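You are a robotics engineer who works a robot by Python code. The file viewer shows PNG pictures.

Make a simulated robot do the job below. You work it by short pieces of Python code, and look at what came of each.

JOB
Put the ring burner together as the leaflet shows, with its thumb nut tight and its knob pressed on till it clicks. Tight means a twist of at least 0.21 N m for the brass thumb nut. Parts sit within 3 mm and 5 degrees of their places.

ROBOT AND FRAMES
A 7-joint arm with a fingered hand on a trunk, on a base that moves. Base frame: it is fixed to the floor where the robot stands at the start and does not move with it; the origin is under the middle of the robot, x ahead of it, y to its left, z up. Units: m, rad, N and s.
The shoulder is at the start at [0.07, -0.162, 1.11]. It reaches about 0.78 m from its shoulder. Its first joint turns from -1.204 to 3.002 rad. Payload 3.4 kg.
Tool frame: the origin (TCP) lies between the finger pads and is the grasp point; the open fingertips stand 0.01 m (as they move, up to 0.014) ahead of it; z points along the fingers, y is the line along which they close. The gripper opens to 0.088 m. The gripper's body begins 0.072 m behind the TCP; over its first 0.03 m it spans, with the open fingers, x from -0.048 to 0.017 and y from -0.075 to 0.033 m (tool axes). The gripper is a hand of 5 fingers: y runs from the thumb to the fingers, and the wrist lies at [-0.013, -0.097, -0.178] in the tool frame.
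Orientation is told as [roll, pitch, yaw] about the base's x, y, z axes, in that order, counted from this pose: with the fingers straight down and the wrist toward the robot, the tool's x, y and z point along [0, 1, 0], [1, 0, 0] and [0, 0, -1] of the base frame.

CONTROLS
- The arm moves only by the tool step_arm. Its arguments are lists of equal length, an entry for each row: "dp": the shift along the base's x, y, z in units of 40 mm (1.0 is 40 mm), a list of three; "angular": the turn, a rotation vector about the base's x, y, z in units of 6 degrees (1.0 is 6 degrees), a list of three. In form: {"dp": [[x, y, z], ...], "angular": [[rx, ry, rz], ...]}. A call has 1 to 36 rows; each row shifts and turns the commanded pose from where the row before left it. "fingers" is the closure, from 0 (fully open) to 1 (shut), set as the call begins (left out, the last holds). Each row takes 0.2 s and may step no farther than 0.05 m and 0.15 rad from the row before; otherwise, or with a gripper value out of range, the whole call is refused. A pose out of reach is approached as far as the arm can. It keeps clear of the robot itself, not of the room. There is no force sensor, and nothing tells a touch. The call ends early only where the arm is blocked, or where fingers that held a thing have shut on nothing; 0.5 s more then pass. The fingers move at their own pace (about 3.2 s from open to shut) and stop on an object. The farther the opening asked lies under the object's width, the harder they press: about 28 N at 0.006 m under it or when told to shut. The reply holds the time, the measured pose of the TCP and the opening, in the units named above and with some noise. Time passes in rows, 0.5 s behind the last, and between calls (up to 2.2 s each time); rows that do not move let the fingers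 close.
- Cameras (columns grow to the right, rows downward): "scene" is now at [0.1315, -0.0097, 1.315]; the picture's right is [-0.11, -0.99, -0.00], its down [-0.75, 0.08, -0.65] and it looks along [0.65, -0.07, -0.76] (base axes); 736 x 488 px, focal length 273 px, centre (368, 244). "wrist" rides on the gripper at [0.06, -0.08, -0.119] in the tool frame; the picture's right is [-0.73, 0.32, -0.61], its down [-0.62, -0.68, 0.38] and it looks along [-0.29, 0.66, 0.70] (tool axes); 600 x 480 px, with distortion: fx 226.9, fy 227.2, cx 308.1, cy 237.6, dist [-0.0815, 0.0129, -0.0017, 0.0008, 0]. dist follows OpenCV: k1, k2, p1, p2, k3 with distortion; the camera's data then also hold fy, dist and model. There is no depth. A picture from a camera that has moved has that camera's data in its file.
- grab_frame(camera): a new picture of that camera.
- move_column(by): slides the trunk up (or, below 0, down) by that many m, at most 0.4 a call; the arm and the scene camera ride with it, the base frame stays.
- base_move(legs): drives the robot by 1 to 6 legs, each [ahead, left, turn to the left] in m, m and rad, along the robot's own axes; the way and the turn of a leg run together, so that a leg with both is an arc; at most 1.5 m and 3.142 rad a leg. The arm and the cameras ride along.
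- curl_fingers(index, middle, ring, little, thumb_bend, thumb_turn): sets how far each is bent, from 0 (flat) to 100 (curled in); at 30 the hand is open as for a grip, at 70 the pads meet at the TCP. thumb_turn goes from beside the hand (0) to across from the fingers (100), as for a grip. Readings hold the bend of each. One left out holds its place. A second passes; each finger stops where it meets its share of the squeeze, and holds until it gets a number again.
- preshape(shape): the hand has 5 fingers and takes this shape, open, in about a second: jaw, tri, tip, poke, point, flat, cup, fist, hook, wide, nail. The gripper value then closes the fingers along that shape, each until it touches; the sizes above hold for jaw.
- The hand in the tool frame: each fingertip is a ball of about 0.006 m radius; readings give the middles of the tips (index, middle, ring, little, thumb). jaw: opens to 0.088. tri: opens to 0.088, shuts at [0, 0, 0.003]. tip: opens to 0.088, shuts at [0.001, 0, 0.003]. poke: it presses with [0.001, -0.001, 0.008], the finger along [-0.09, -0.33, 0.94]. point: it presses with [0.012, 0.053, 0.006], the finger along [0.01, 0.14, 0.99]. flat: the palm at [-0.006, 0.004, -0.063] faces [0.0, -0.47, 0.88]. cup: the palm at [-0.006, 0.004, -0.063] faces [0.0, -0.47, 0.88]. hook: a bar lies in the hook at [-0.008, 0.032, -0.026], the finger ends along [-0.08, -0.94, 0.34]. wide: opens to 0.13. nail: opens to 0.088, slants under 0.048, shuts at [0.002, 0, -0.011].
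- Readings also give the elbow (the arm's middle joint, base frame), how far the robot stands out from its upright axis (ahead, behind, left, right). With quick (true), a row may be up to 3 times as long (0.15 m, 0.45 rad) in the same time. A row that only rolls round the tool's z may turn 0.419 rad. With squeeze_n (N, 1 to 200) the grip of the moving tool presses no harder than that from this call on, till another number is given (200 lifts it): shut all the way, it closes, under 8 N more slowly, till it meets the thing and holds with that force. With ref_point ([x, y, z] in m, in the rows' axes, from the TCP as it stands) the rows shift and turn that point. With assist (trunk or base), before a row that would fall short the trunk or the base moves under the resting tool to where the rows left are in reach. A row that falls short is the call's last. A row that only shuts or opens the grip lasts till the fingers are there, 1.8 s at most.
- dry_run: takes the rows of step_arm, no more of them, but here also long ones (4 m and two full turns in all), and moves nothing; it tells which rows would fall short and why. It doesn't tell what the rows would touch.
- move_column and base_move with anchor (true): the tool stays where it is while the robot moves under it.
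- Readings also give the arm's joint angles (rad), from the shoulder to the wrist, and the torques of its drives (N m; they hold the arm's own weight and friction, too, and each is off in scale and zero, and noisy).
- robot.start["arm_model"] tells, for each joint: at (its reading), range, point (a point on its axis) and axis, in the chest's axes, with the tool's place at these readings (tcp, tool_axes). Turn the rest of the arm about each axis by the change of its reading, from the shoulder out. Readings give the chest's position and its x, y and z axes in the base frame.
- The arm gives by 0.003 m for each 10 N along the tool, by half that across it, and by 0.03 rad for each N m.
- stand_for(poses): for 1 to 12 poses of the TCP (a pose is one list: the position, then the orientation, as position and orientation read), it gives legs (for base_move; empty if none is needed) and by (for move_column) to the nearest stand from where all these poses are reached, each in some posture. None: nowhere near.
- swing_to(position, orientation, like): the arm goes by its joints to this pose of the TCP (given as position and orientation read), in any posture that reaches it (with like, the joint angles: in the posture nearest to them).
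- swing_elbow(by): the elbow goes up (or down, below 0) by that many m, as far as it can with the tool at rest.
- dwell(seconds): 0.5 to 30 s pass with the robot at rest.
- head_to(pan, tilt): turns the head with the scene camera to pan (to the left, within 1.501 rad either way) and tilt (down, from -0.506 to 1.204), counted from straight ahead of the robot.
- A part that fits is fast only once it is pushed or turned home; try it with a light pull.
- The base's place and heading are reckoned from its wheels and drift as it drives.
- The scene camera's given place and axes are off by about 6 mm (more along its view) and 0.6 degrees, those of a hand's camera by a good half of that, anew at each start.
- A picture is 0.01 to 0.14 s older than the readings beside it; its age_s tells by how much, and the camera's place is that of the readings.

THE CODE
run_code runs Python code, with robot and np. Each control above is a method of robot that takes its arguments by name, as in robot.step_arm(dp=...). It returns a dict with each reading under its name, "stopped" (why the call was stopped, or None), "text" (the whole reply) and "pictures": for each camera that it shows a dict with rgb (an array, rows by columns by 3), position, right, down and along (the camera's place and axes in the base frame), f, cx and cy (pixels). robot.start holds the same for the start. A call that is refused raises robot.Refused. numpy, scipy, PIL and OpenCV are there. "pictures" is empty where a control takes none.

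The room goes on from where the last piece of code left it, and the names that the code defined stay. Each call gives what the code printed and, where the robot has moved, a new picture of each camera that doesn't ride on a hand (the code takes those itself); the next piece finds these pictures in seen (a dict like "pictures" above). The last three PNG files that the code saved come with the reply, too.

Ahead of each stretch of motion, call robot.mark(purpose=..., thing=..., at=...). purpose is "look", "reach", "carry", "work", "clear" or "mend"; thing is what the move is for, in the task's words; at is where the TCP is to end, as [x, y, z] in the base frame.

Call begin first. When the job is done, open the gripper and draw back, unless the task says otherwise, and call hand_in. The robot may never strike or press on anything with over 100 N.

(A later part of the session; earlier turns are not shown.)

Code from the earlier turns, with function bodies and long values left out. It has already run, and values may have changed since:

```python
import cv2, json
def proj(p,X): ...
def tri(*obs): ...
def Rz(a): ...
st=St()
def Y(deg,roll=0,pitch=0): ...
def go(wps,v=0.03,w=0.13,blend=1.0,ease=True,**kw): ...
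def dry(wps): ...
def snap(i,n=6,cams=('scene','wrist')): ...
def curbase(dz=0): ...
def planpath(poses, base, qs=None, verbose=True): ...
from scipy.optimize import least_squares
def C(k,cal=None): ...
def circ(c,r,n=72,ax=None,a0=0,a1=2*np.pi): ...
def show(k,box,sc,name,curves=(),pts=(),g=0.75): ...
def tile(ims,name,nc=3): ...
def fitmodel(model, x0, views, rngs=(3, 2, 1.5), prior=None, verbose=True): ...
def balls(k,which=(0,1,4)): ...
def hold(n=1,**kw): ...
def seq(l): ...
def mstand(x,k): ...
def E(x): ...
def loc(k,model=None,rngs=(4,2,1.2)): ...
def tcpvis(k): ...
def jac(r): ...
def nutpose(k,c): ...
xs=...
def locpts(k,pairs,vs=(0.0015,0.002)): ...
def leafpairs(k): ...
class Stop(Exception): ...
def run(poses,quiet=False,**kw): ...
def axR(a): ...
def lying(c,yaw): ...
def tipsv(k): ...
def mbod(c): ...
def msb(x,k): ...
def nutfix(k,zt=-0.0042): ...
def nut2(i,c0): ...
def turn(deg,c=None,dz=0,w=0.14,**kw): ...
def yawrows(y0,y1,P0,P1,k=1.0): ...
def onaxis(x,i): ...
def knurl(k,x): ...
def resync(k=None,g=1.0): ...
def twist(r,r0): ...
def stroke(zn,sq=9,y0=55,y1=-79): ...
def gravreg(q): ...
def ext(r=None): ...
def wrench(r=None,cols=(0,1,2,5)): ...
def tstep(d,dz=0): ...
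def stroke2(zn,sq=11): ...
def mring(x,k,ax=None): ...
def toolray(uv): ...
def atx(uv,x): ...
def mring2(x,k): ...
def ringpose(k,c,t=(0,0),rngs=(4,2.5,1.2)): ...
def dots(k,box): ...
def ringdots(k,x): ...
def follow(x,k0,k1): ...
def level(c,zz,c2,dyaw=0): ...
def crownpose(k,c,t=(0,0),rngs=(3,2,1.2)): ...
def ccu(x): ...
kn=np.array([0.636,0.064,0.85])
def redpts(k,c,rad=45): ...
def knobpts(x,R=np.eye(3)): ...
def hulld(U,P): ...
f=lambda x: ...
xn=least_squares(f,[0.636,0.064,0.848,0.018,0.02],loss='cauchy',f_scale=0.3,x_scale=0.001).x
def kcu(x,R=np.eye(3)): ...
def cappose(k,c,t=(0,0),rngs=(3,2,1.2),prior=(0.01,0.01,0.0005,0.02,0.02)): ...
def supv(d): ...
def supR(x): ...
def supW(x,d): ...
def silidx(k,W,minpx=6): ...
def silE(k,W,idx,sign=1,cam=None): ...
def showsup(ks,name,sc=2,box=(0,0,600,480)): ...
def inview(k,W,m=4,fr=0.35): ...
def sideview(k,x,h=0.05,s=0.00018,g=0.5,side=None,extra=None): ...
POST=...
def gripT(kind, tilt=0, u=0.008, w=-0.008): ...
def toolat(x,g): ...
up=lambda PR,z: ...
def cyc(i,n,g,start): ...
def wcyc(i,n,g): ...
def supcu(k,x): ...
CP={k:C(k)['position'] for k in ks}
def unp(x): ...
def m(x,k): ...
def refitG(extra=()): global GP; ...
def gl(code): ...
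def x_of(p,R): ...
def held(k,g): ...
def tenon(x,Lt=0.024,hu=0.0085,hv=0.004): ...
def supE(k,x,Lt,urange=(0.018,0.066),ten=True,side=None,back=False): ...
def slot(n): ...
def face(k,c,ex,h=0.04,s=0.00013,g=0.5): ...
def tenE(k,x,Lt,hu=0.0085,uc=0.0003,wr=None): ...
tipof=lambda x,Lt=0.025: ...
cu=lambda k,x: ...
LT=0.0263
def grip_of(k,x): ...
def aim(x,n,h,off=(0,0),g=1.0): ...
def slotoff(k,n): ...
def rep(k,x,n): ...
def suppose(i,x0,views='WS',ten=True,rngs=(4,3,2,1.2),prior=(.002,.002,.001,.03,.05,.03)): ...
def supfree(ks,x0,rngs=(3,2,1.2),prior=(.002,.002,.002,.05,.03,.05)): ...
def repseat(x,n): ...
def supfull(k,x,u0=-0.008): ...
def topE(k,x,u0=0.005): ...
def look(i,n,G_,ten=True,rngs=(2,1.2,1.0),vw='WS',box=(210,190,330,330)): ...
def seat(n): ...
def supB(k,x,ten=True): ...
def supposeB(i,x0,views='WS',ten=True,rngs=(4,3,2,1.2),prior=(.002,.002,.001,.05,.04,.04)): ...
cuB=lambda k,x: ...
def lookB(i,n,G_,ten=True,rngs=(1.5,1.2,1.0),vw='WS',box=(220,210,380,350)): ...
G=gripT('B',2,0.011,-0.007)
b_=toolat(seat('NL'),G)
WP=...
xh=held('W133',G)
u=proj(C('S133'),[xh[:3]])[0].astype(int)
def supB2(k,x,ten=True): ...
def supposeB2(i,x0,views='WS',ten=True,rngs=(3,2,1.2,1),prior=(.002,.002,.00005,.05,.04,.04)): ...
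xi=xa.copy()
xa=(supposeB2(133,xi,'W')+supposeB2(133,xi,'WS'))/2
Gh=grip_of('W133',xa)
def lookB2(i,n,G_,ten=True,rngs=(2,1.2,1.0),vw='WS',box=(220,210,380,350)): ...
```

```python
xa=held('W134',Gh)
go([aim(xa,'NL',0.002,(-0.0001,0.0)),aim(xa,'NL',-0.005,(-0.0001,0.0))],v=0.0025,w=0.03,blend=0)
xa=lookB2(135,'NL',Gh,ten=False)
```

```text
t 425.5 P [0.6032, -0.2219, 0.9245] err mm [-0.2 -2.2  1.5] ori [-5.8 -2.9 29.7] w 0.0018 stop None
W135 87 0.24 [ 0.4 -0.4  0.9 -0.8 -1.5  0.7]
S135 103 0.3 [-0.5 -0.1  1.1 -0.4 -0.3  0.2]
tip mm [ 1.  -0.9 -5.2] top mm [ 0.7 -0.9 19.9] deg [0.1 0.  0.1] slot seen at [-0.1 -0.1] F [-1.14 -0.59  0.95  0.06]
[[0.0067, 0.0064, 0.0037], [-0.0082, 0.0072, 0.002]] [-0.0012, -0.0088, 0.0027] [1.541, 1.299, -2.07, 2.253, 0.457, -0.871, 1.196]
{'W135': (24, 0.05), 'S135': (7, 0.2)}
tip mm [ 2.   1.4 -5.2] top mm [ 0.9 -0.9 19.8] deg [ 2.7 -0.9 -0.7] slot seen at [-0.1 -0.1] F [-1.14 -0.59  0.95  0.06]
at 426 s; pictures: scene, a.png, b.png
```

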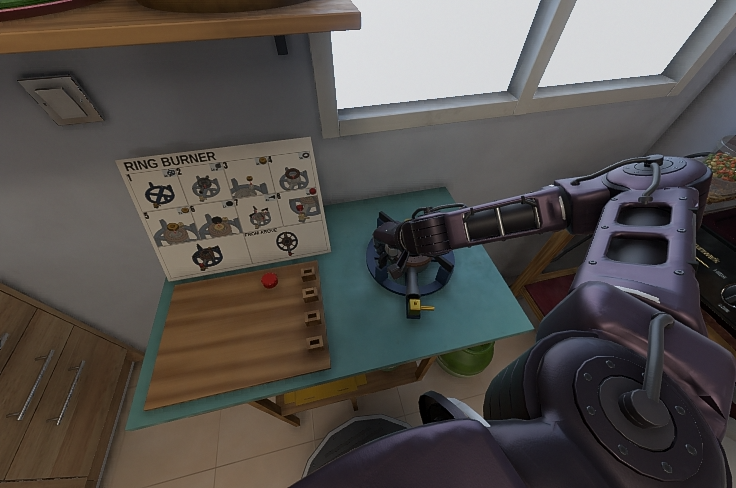

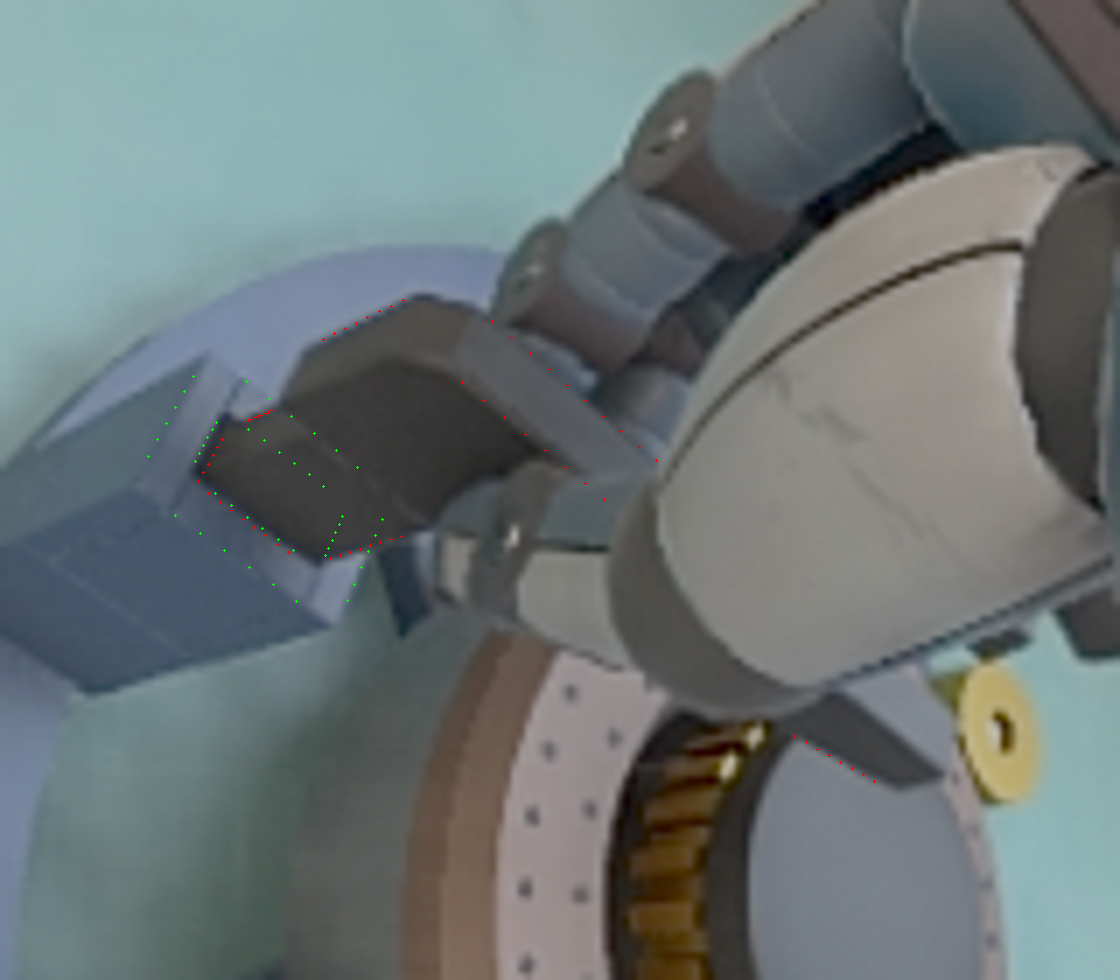

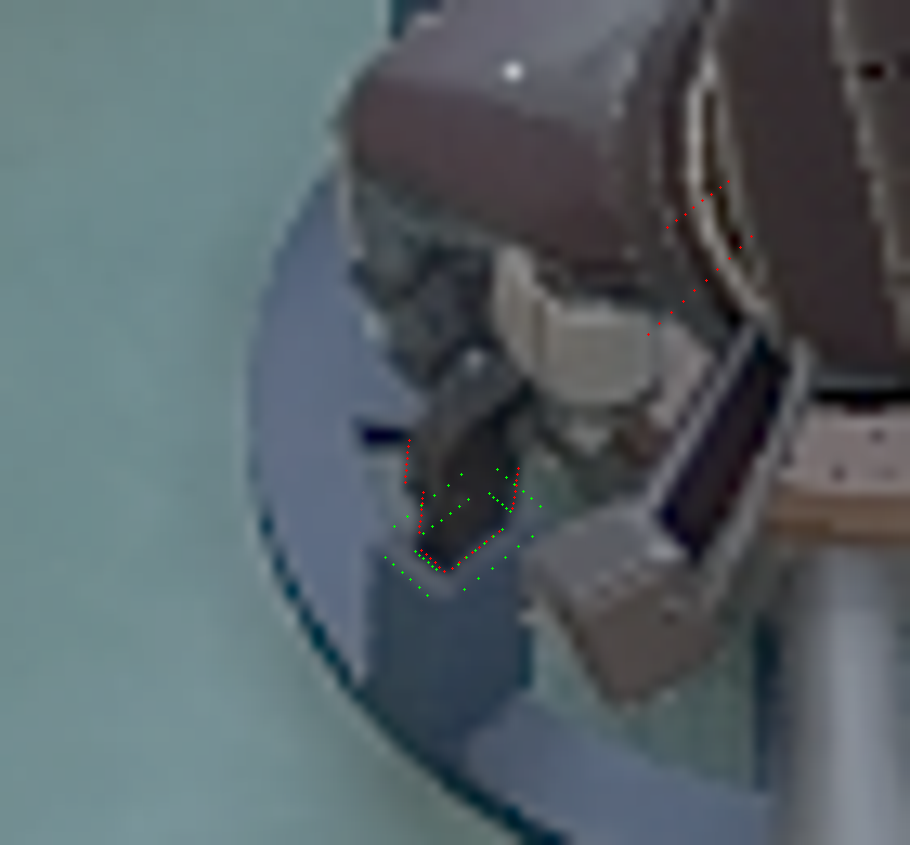

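```python
Rs=supR(seat('NL'))
go([(st.P+Rs@[-0.0005,0.0006,-0.002],None),(st.P+Rs@[-0.0005,0.0006,-0.006],None)],v=0.003,blend=0,ease=False)
F=wrench();print(F)
if F[2]<3.5:
    go([(st.P+[0,0,-0.015],None)],v=0.004,blend=0)
xa=lookB2(136,'NL',Gh,ten=False)
```

```text
t 426.5 P [0.6054, -0.2199, 0.9181] err mm [ 1.8 -0.9  1.1] ori [-5.8 -2.9 29.7] w 0.0018 stop None
[-1.62 -1.33  1.31  0.05]
t 427.8 P [0.6023, -0.2199, 0.903] err mm [-1.3 -0.9  1. ] ori [-5.8 -2.9 29.7] w 0.002 stop None
W136 77 0.19 [-0.4 -1.5  0.4  0.3  1.2  0.2]
S136 104 0.28 [-0.3 -0.1  0.6 -0.6 -0.4 -0. ]
tip mm [ -0.5  -0.1 -25.8] top mm [-0.9 -0.2 -0.7] deg [ 0.1 -0.2  0.1] slot seen at [0.3 0. ] F [-0.52 -1.57  0.89  0.04]
[[0.0067, 0.0064, 0.0037], [-0.0082, 0.0072, 0.002]] [-0.0012, -0.0088, 0.0027] [1.471, 1.265, -2.068, 2.215, 0.375, -0.85, 1.257]
{'W136': (28, 0.13), 'S136': (3, 0.43)}
tip mm [ -1.3  -0.6 -25.8] top mm [-0.9 -1.  -0.8] deg [0.4 0.8 1.4] slot seen at [0.3 0. ] F [-0.52 -1.57  0.89  0.04]
at 428 s; pictures: scene, a.png, b.png
```

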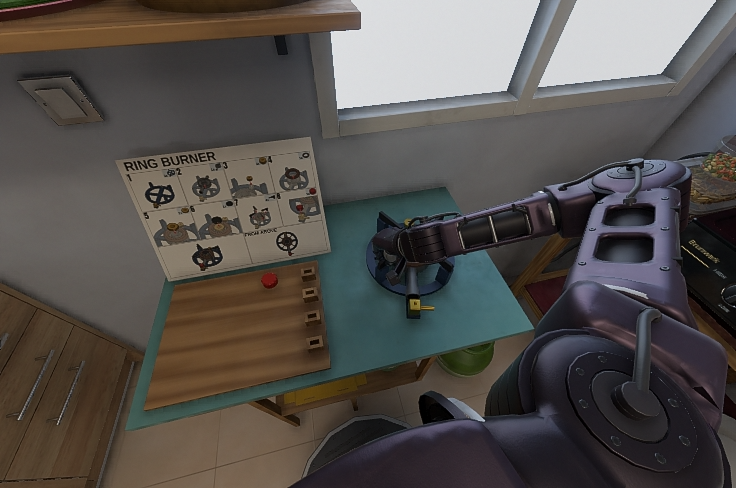

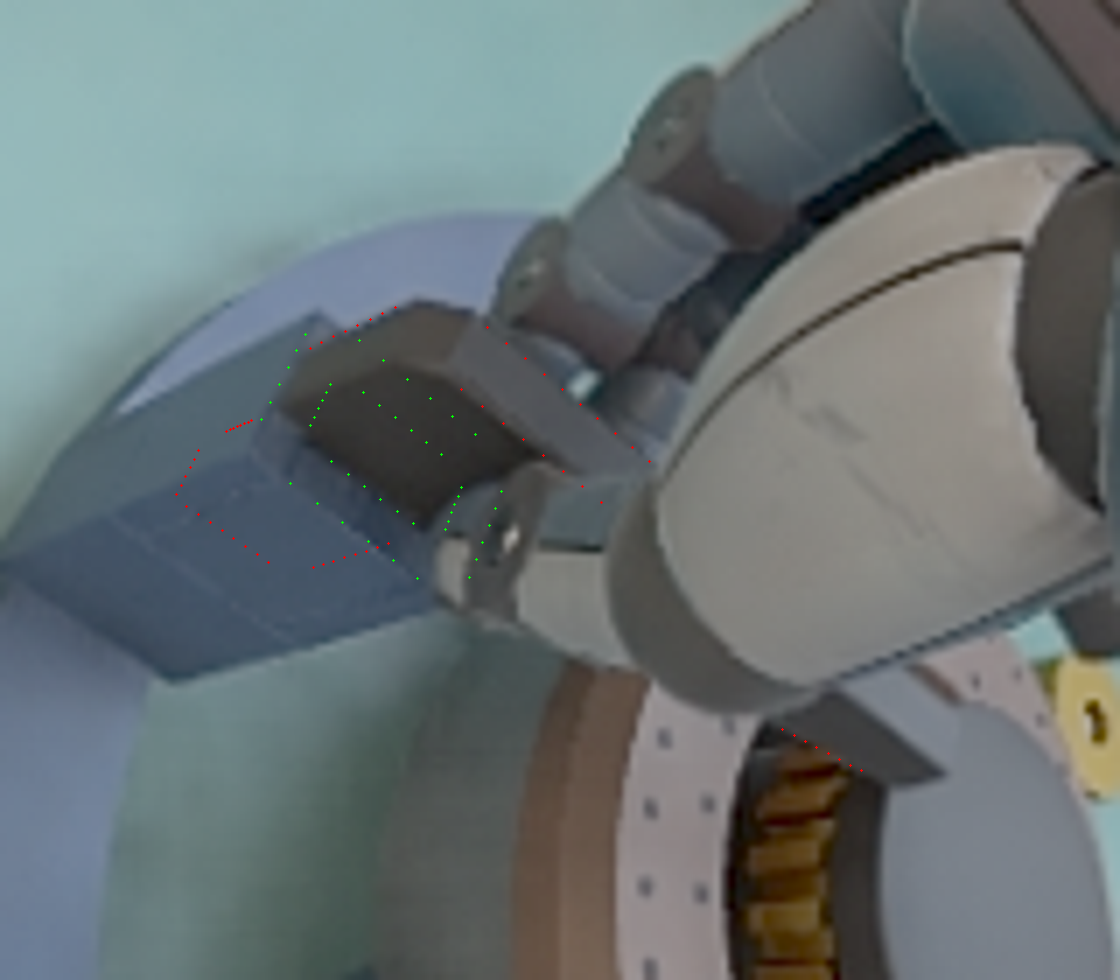

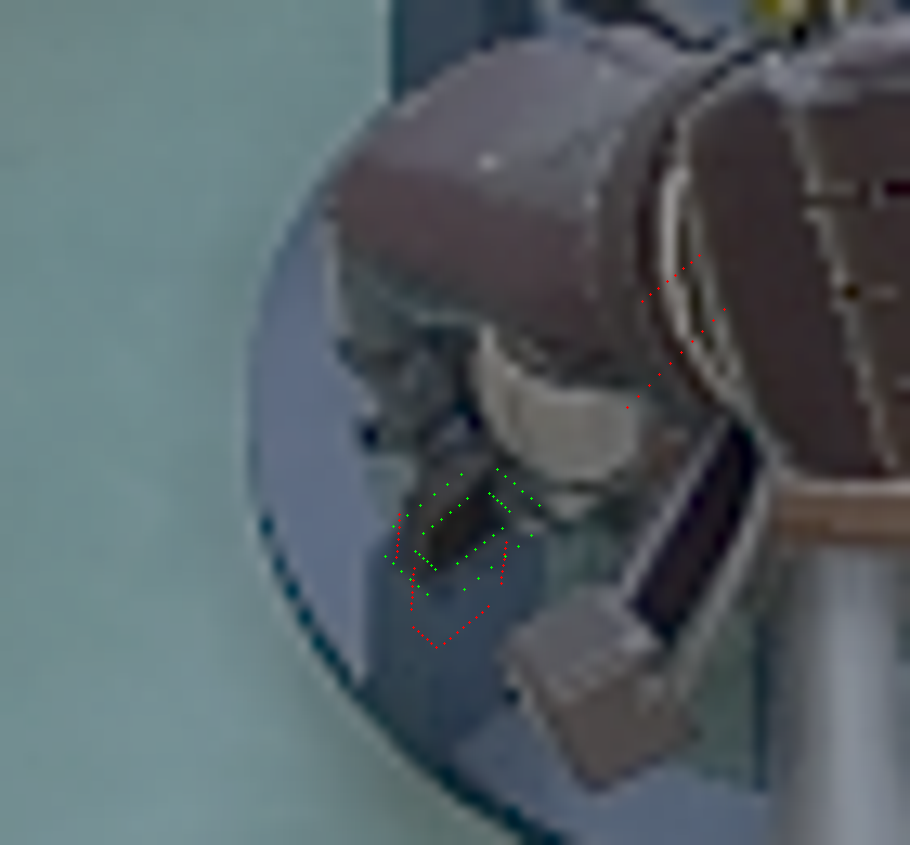

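```python
robot.mark(purpose='clear',thing='pan support 4',at=[float(v) for v in st.P+[0,0,0.046]])
run([(st.P+[0,0,-0.0003],st.R)]*4,fingers=0.66)
go([(st.P+[0,0,0.046],None)],v=0.018)
snap(137);loc('W137',rngs=(6,3,2,1.2));loc('S137')
xNL=supposeB2(137,xa,'W',ten=False,rngs=(2,1.2,1),prior=(.001,.001,.0005,.02,.01,.01));repseat(xNL,'NL')
show('W137',(80,200,450,480),3.2,'a.png',[supcu('W137',seat(n)) for n in ('NL','NR','FR')],g=0.55)
sp=np.array([0.505,-0.27,0.875]);ims=[]
for k in ['W2','W7','W90','W91','W93','W101','W108','W119','W120','W122','W123','W126','W129','W130','W133','W134','W136','W137']:
    c=C(k);u=proj(c,[sp])[0].astype(int);dd=np.linalg.norm(sp-c['position']);r_=int(0.028*227/((sp-c['position'])@c['along']))
    im=show(k,(u[0]-r_,u[1]-r_,u[0]+r_,u[1]+r_),8,None);im=cv2.resize(im,(250,250),interpolation=cv2.INTER_AREA);cv2.putText(im,k,(2,16),0,0.6,(255,0,0),1);ims.append(im)
tile(ims,'b.png',6)
tile([show('W109',(335,110,425,200),7,None),show('W16',(370,335,450,415),7.875,None)],'c.png',2)
```

```text
t 429.8 P [0.6032, -0.2205, 0.9037] err mm [-0.4 -1.5  2. ] ori [-5.8 -2.9 29.7] w 0.0286 stop None
t 431.1 P [0.6028, -0.2214, 0.9483] err mm [-0.8 -2.4  0.6] ori [-5.8 -2.9 29.7] w 0.0286 stop None
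W137 117 0.19 [-0.1  1.1 -0.4 -1.2  0.5  2.2]
S137 116 0.23 [-0.8  0.6 -0.5  0.8  0.   0.7]
{'W137': (27, 0.13)}
NL top mm [-0.6 -0.  -0.3] deg [0.3 0.5 1.1]
at 431 s; pictures: scene, a.png, b.png, c.png
```

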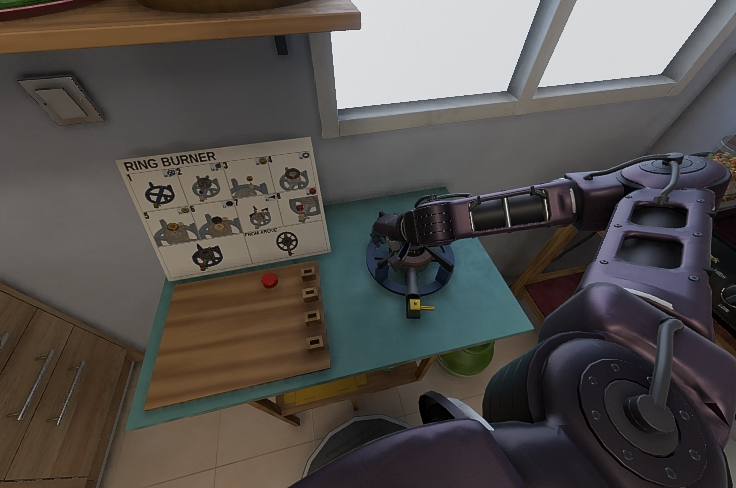

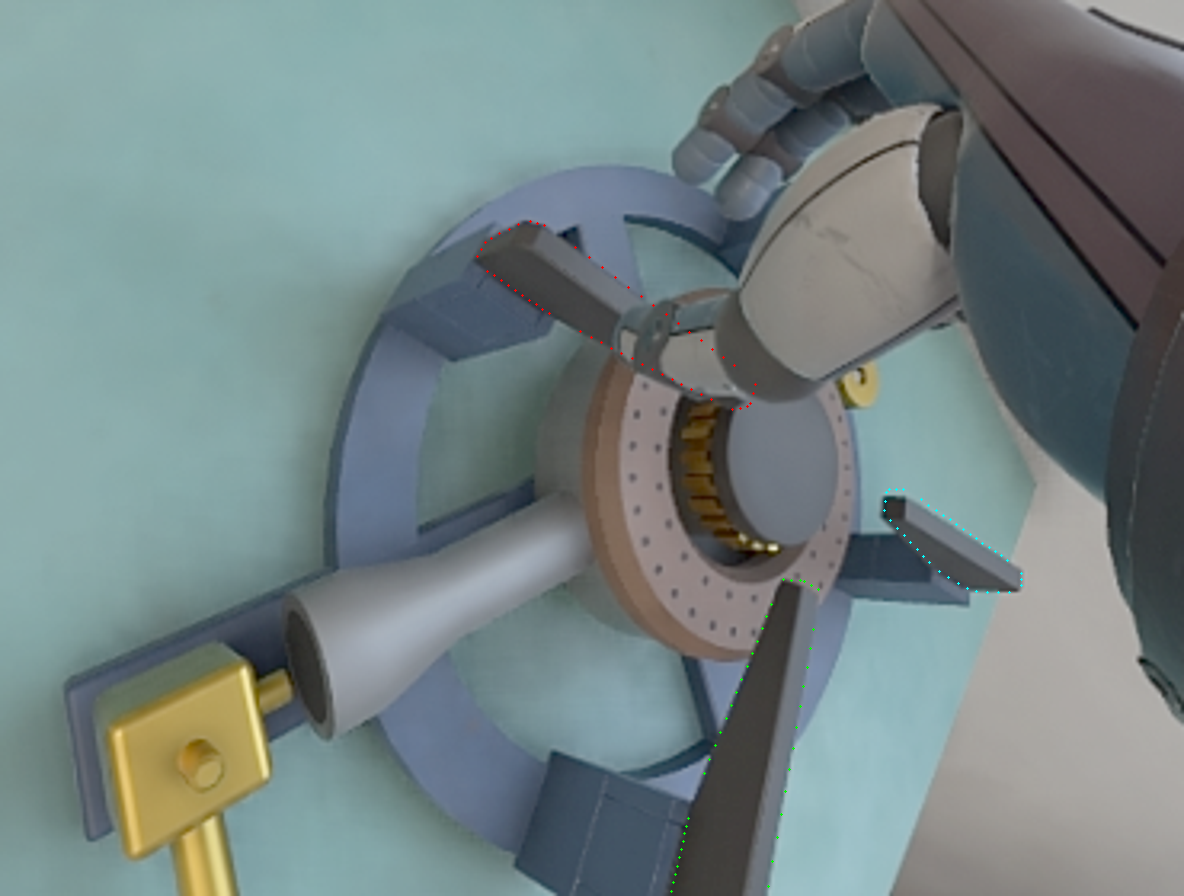

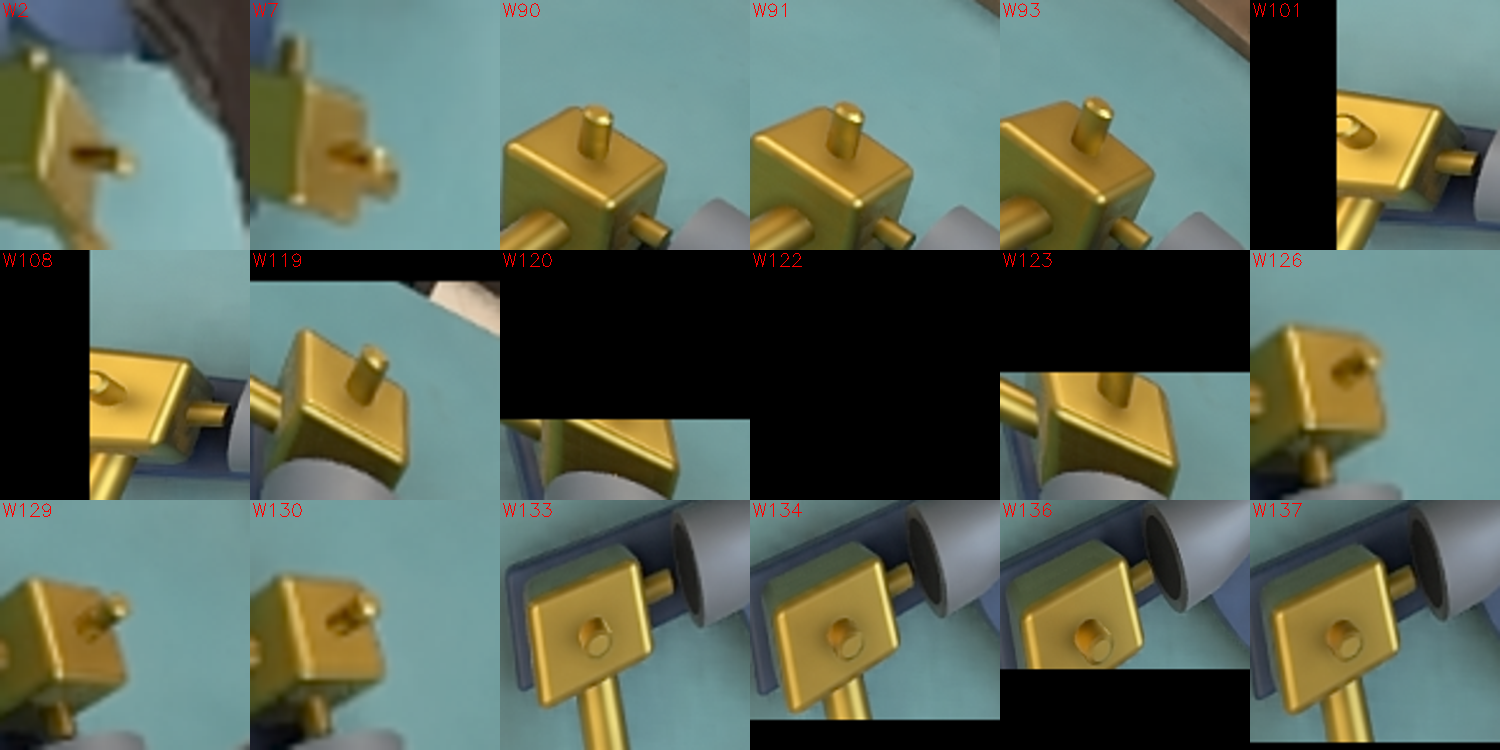

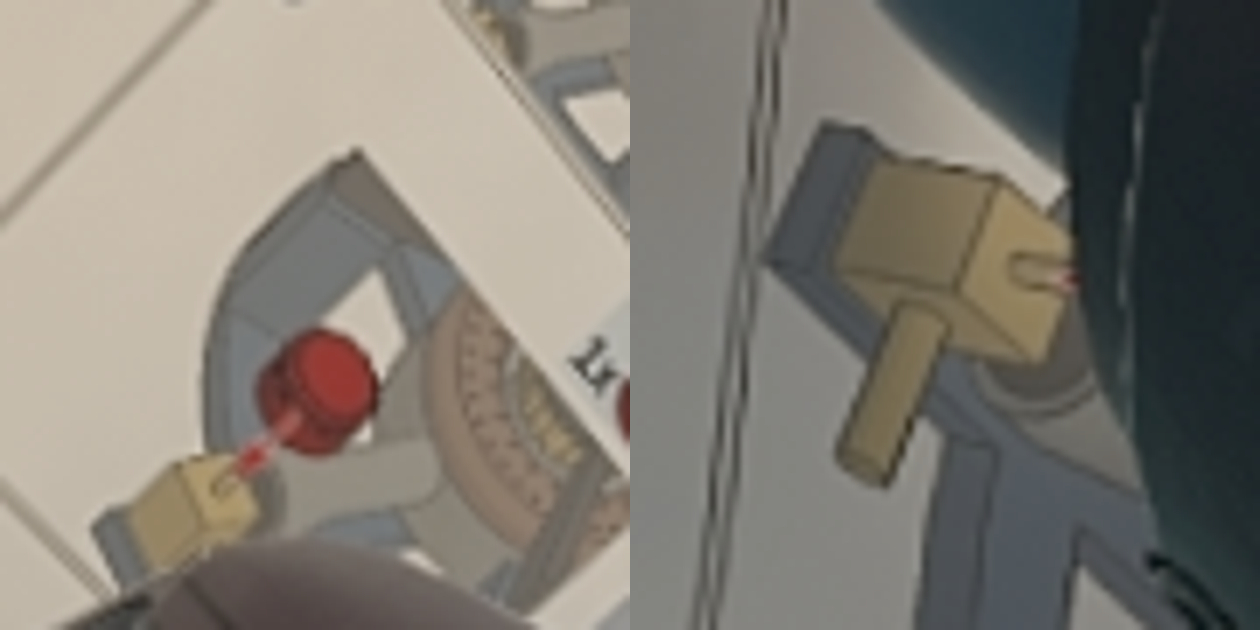

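```python
def tp(k,x,y):
    c=C(k);u=proj(c,[sp])[0].astype(int);r_=int(0.028*227/((sp-c['position'])@c['along']));return (c,(u[0]-r_+(x+.5)*2*r_/250-.5,u[1]-r_+(y+.5)*2*r_/250-.5))
top=tri(tp('W90',97,111),tp('W91',98,108),tp('W93',99,103),tp('W108',99,133),tp('W119',125,104),tp('W133',97,145),tp('W134',100,147),tp('W136',98,151),tp('W137',99,145),tp('W129',118,107));print(top)
ST=top[0];Rv=Rz(xs[2]);print('stand frame',Rv.T@(ST-np.r_[xs[:2],xs[3]]))
def boxv(x):
    c=np.r_[x[:2],x[2]];bv=0.0012
    return np.array([c+Rv@[a*(x[3]-i*bv),b*(x[4]-j*bv),z] for a in(-1,1) for b in(-1,1) for i,j,z in((1,1,0),(0,1,-bv),(1,0,-bv),(0,1,-0.03),(1,0,-0.03))])
xv=np.r_[ST[:2],ST[2]-0.012,0.0125,0.0125]
def spcu(c,zb,r=0.003): return [circ(c,r-0.0009,16),circ(c-[0,0,0.001],r,20),circ(np.r_[c[:2],zb],r,20)]
def showv(ks,name,extra=lambda k:[]):
    ims=[]
    for k in ks:
        c=C(k);u=proj(c,[ST-[0,0,0.008]])[0].astype(int);r_=int(0.028*227/((sp-c['position'])@c['along']));W_=boxv(xv)
        im=show(k,(u[0]-r_,u[1]-r_,u[0]+r_,u[1]+r_),450/(2*r_)+1e-6,None,spcu(ST,xv[2])+[np.vstack([e[0] for e in silE(k,W_,silidx(k,W_,3))])]+extra(k));ims.append(im[:450,:450])
    tile(ims,name,3)
showv(['W90','W93','W108','W119','W133','W136','W137','W129','S137'],'a.png')
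```

```text
(array([ 0.4988, -0.2695,  0.8749]), [array([0., 1.]), array([0., 1.]), array([-0.1,  1.4]), array([-4.4, -2.3]), array([-0.3,  0.2]), array([ 0.5, -0.1]), array([ 0.2, -0.3]), array([ 1.4, -1.2]), array([0.3, 0.8]), array([ 0.5, -0.3])])
stand frame [-0.1611 -0.0002  0.0446]
at 431 s; pictures: a.png
```

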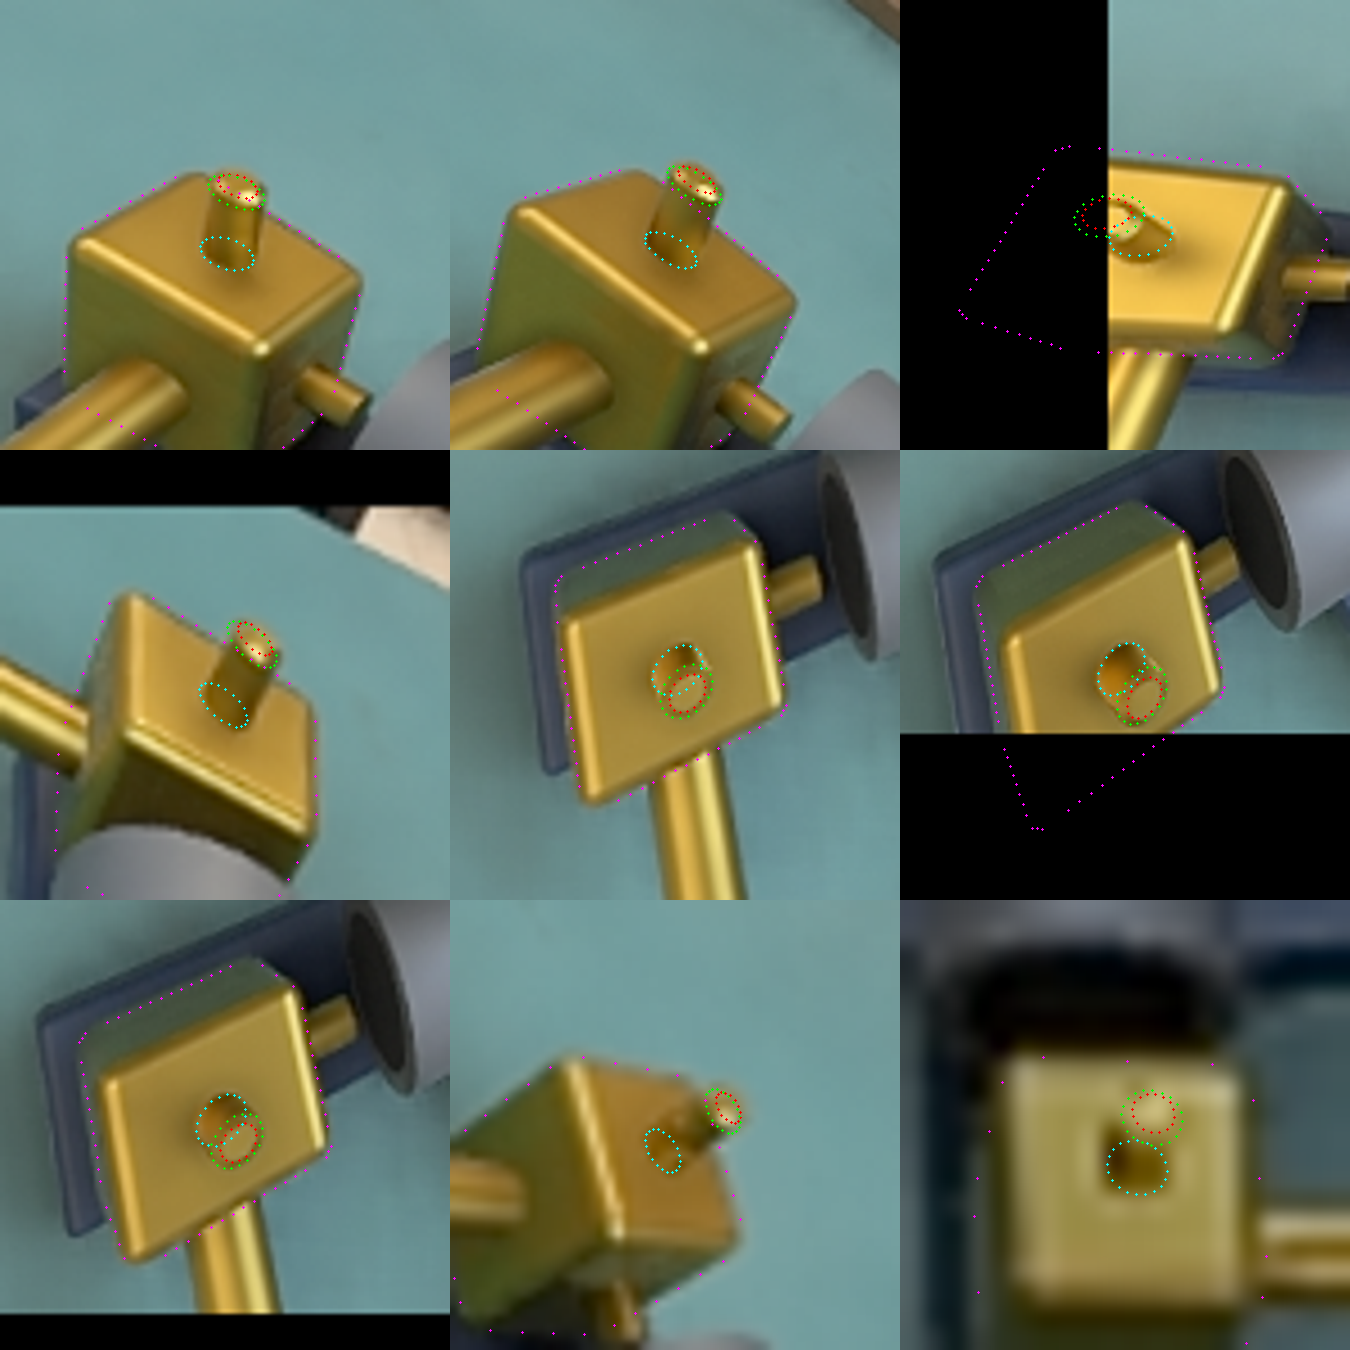

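```python
resync('W137')
Pn=np.r_[xn[:2],0.8425];Pv=np.r_[ST[:2],0.878]
for y1,y2 in((70,100),(80,110),(70,80)):
    dry([(Pn+[-0.005,-0.02,0.085],Y(y1)),(Pn,None),(Pn+[0,0,0.1],None),(Pv+[0,0,0.08],Y(y2)),(Pv-[0,0,0.01],None)])
    pp=planpath(seq([(st.P,30),(Pn+[0,0,0.085],y1),(Pn,y1),(Pn+[0,0,0.1],y1),(Pv+[0,0,0.08],y2),(Pv,y2)]),curbase(),np.array(st.r['joint angles']));print(y1,y2,pp[1],pp[0][-1] if pp[0] else None)
ks=['W16','W21','W24','W30','W102','W109','W110','W117','W133','S101','S119']
RP={k:redpts(k,kn) for k in ks};Cs={k:C(k) for k in ks}
xn=least_squares(lambda x:np.concatenate([hulld(proj(Cs[k],knobpts(x)),RP[k]) for k in ks]),xn,loss='cauchy',f_scale=0.3,x_scale=0.001).x;print(xn)
ims=[]
for k in ['W102','W103','W109','W110','W117','W133']:
    u=proj(C(k),[kn])[0].astype(int);ims.append(show(k,(u[0]-45,u[1]-45,u[0]+45,u[1]+45),5,None,[knobpts(xn)]))
tile(ims,'a.png',3)
```

```text
every row is in reach
fingertips at the last pose, as now bent (base frame): [[0.489, -0.249, 0.863], [0.502, -0.247, 0.864], [0.521, -0.271, 0.913], [0.53, -0.27, 0.919], [0.503, -0.291, 0.864]]
70 100 0.35 (array([ 0.1066,  1.4294, -0.6324,  2.0242,  1.8501, -0.8366, -1.2256]), array([ 0.3577, -0.5299,  1.1659]))
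every row is in reach
fingertips at the last pose, as now bent (base frame): [[0.485, -0.251, 0.863], [0.499, -0.247, 0.864], [0.521, -0.267, 0.913], [0.53, -0.264, 0.919], [0.506, -0.29, 0.864]]
80 110 0.38 (array([ 1.1914,  1.4353, -1.7866,  1.9741,  2.0184, -0.8217, -1.4537]), array([ 0.3887, -0.519 ,  1.1919]))
every row is in reach
fingertips at the last pose, as now bent (base frame): [[0.496, -0.247, 0.863], [0.51, -0.25, 0.864], [0.518, -0.278, 0.913], [0.528, -0.28, 0.919], [0.495, -0.291, 0.864]]
70 80 0.24 (array([-0.443 ,  1.0098,  0.1822,  2.1361,  1.4322, -1.1145, -0.8136]), array([ 0.2768, -0.5143,  1.0668]))
[0.6397 0.0649 0.8486 0.0186 0.0204]
at 431 s; pictures: scene, a.png
```

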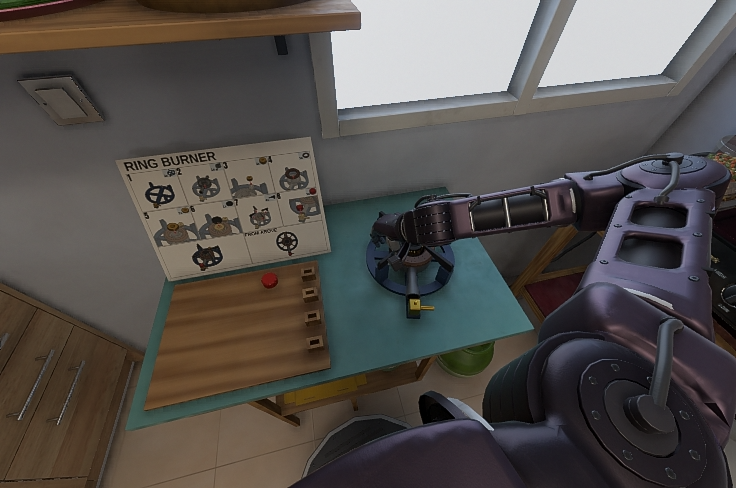

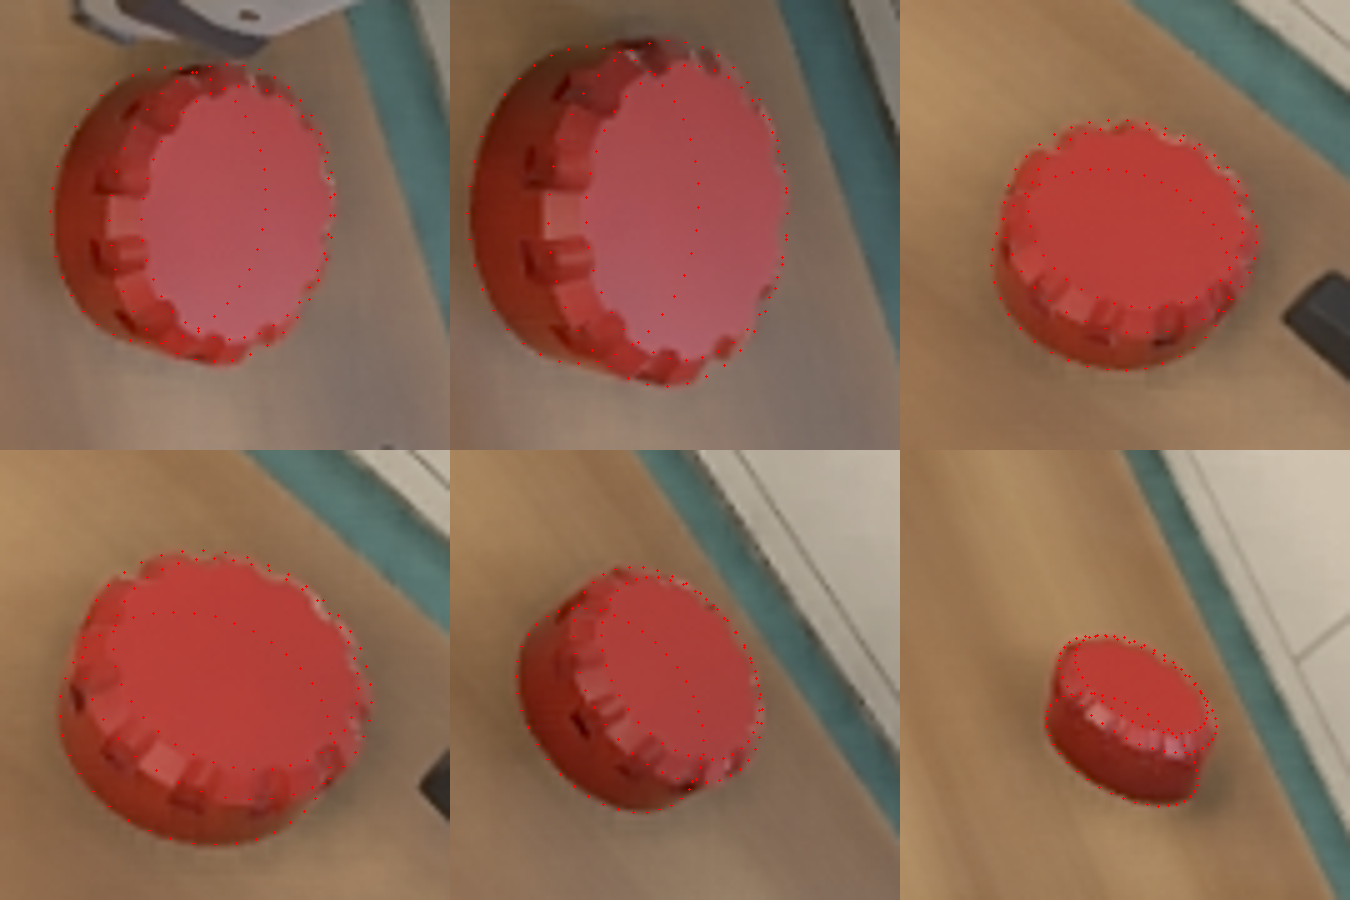

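```python
Pn=np.r_[xn[:2],0.8425]
robot.mark(purpose='reach',thing='red knob',at=[float(v) for v in Pn])
go([(Pn+[-0.005,-0.02,0.09],Y(75),0.04),(Pn+[0,0,0.055],None,0.022),(Pn+[0,0,0.03],None,0.015)],fingers=0.38)
snap(138);locpts('W138',leafpairs('W138'));print(tcpvis('W138')[0],st.P)
def knobfit(ks,c,t=(0,0),pz=0.0003,pt=0.02,rad=50):
    RP={k:redpts(k,c-[0,0,0.008],rad if k[0]=='W' else 20) for k in ks};Cs={k:C(k) for k in ks};x0=np.r_[c,t]
    f=lambda x:np.concatenate([hulld(proj(Cs[k],knobpts(np.r_[x[:3],xn[3:]],E([x[3],x[4],0]))),RP[k]) for k in ks]+[0.3*(x-x0)[2:]/[pz,pt,pt]])
    x=least_squares(f,x0,loss='cauchy',f_scale=1.0,x_scale=0.001).x;x=least_squares(f,x,loss='cauchy',f_scale=0.3,x_scale=0.001).x
    print('knob',x[:3],np.degrees(x[3:]),len(f(x)),np.round(np.median(np.abs(f(x))),2));return x
kcv=lambda x:[knobpts(np.r_[x[:3],xn[3:]],E([x[3],x[4],0]))]
xk1=knobfit(['W138'],xn[:3],pz=1e-5,pt=1e-4)
show('W138',(170,180,380,380),5,'a.png',kcv(xk1)+balls('W138'))
```

```text
t 434.0 P [0.6403, 0.065, 0.8704] err mm [ 0.6  0.1 -2.1] ori [-0.1 -0.1 74.5] w 0.0568 stop None
W138 10 [-0.2  0.3  0.4  0.   0.7  0.6] 0.06
[0.6409 0.0651 0.8713] [0.6397 0.0649 0.8725]
knob [0.6395 0.0653 0.8486] [-0.  0.] 56 0.11
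at 434 s; pictures: scene, a.png
```

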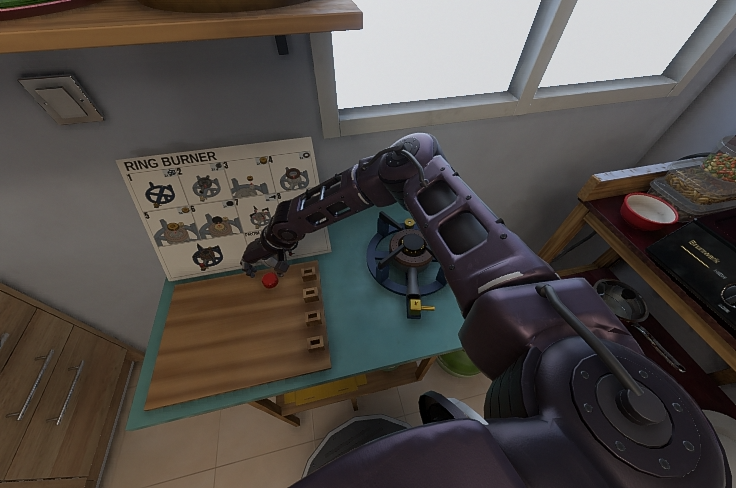

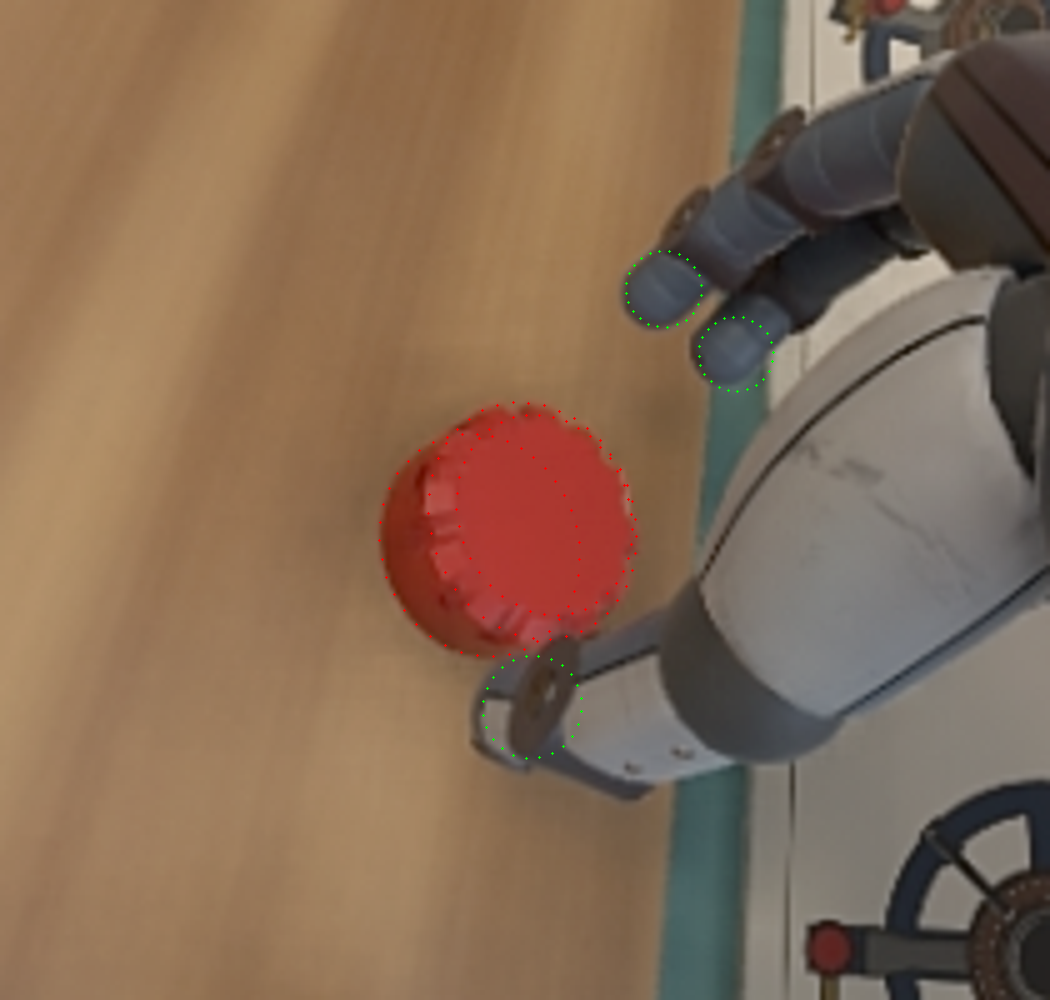

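```python
resync('W138')
go([(np.r_[xk1[:2],0.8422]+st.R@[0,0.0005,0],None)],v=0.011)
hold(4,fingers=1,squeeze_n=12)
print(st.r['fingertips'],wrench())
snap(139);locpts('W139',leafpairs('W139'));P,R=tcpvis('W139');print(P,st.P)
xk2=knobfit(['W139'],xk1[:3],pz=1e-4);itk=R.T@(xk2[:3]-P);print(itk)
show('W139',(190,190,370,360),6,'a.png',kcv(xk2)+balls('W139'))
```

```text
t 435.2 P [0.6386, 0.0662, 0.8427] err mm [-1.   0.4  0.5] ori [-0.1 -0.1 74.5] w 0.0568 stop None
t 437.6 P [0.6388, 0.0661, 0.843] err mm [-0.8  0.3  0.8] ori [-0.1 -0.1 74.5] w 0.027 stop None
[[0.0077, 0.0172, 0.0035], [-0.008, 0.018, 0.0018], [-0.0212, -0.0064, -0.0517], [-0.0301, -0.0073, -0.0575], [0.0003, -0.0249, 0.0025]] [-0.01 -0.22  0.15  0.01]
W139 10 [-0.4 -0.   0.4  0.   0.5  0.6] 0.03
[0.6389 0.0661 0.842 ] [0.6396 0.0658 0.8422]
knob [0.639  0.0639 0.8486] [-1.6657 -2.1629] 47 0.12
[-0.0007 -0.0021 -0.0066]
at 438 s; pictures: scene, a.png
```

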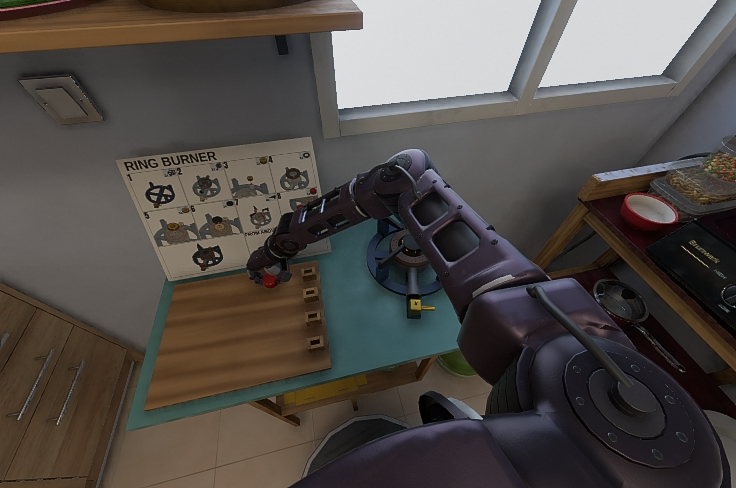

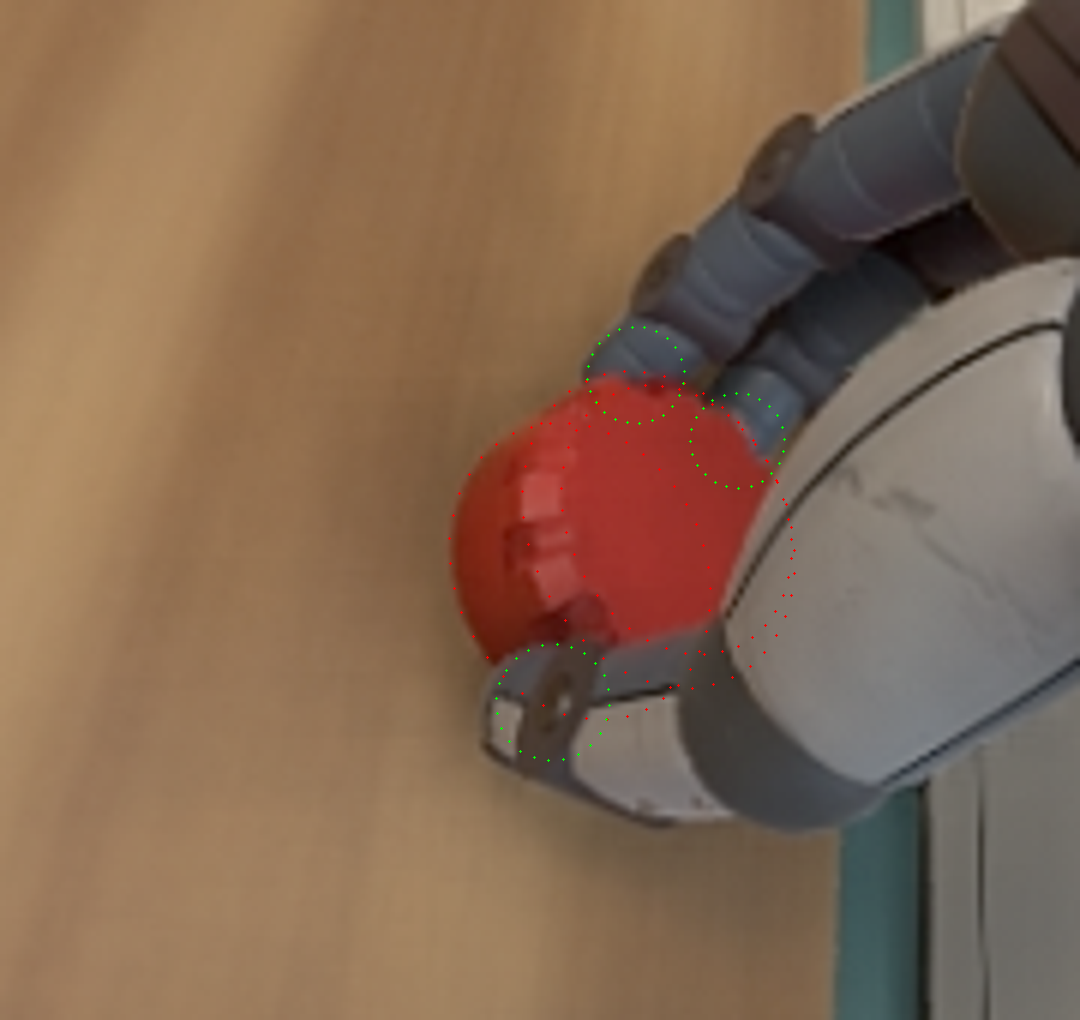

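```python
xk2=knobfit(['W139'],xk1[:3],pz=1e-5,pt=1e-4);itk=R.T@(xk2[:3]-P);print(itk)
R2=Y(105);Pv=np.r_[ST[:2],0.924]-R2@itk
robot.mark(purpose='carry',thing='red knob',at=[float(Pv[0]),float(Pv[1]),0.885])
go([(st.P+[0,0,0.025],None,0.012),(st.P+[-0.01,-0.02,0.1],None,0.025),(Pv+[0.004,0.012,0.035],R2,0.036),(Pv,None,0.013)])
snap(140);loc('W140',rngs=(6,3,2,1.2));loc('S140');P,R=tcpvis('W140');print(P,st.P,wrench(),st.r['joint angles'],st.r['fingertips'])
xk3=knobfit(['W140'],P+R@itk,pz=1e-4);print(R.T@(xk3[:3]-P))
def vcu(k): W_=boxv(xv);return [np.vstack(spcu(ST,xv[2])),np.vstack([e[0] for e in silE(k,W_,silidx(k,W_,3))])]
show('W140',(190,210,350,350),7,'a.png',kcv(xk3)+vcu('W140'))
u=proj(C('S140'),[ST])[0].astype(int)
show('S140',(u[0]-40,u[1]-45,u[0]+45,u[1]+30),11,'b.png',kcv(xk3)+vcu('S140'))
show('W140',(0,0,600,480),2,'c.png',[np.vstack([e[0] for e in mstand(xs,'W140')])])
```

```text
knob [0.6395 0.0634 0.8486] [-0. -0.] 47 0.2
[-0.0013 -0.0024 -0.0066]
t 441.8 P [0.4968, -0.2668, 0.9186] err mm [-0.1  0.8  1.2] ori [ -0.3   0.2 104.5] w 0.0272 stop None
W140 57 0.25 [ 0.1 -0.8  0.2  0.4 -0.6 -0.2]
S140 109 0.35 [-0.4  0.1 -0.1 -0.1 -0.3  0.3]
[ 0.4964 -0.2671  0.9191] [ 0.4969 -0.2676  0.9174] [ 0.17 -0.02  0.93  0.07] [1.621, 1.518, -2.11, 2.089, 1.991, -0.834, -1.279] [[0.0081, 0.0158, 0.0047], [-0.0071, 0.0179, 0.0029], [-0.0215, -0.0041, -0.0546], [-0.0311, -0.0045, -0.0594], [-0.0009, -0.0242, 0.0019]]
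knob [ 0.4972 -0.2686  0.9258] [-0.0074 -8.2836] 43 0.16
[-0.0004 -0.0016 -0.0066]
at 442 s; pictures: scene, a.png, b.png, c.png
```

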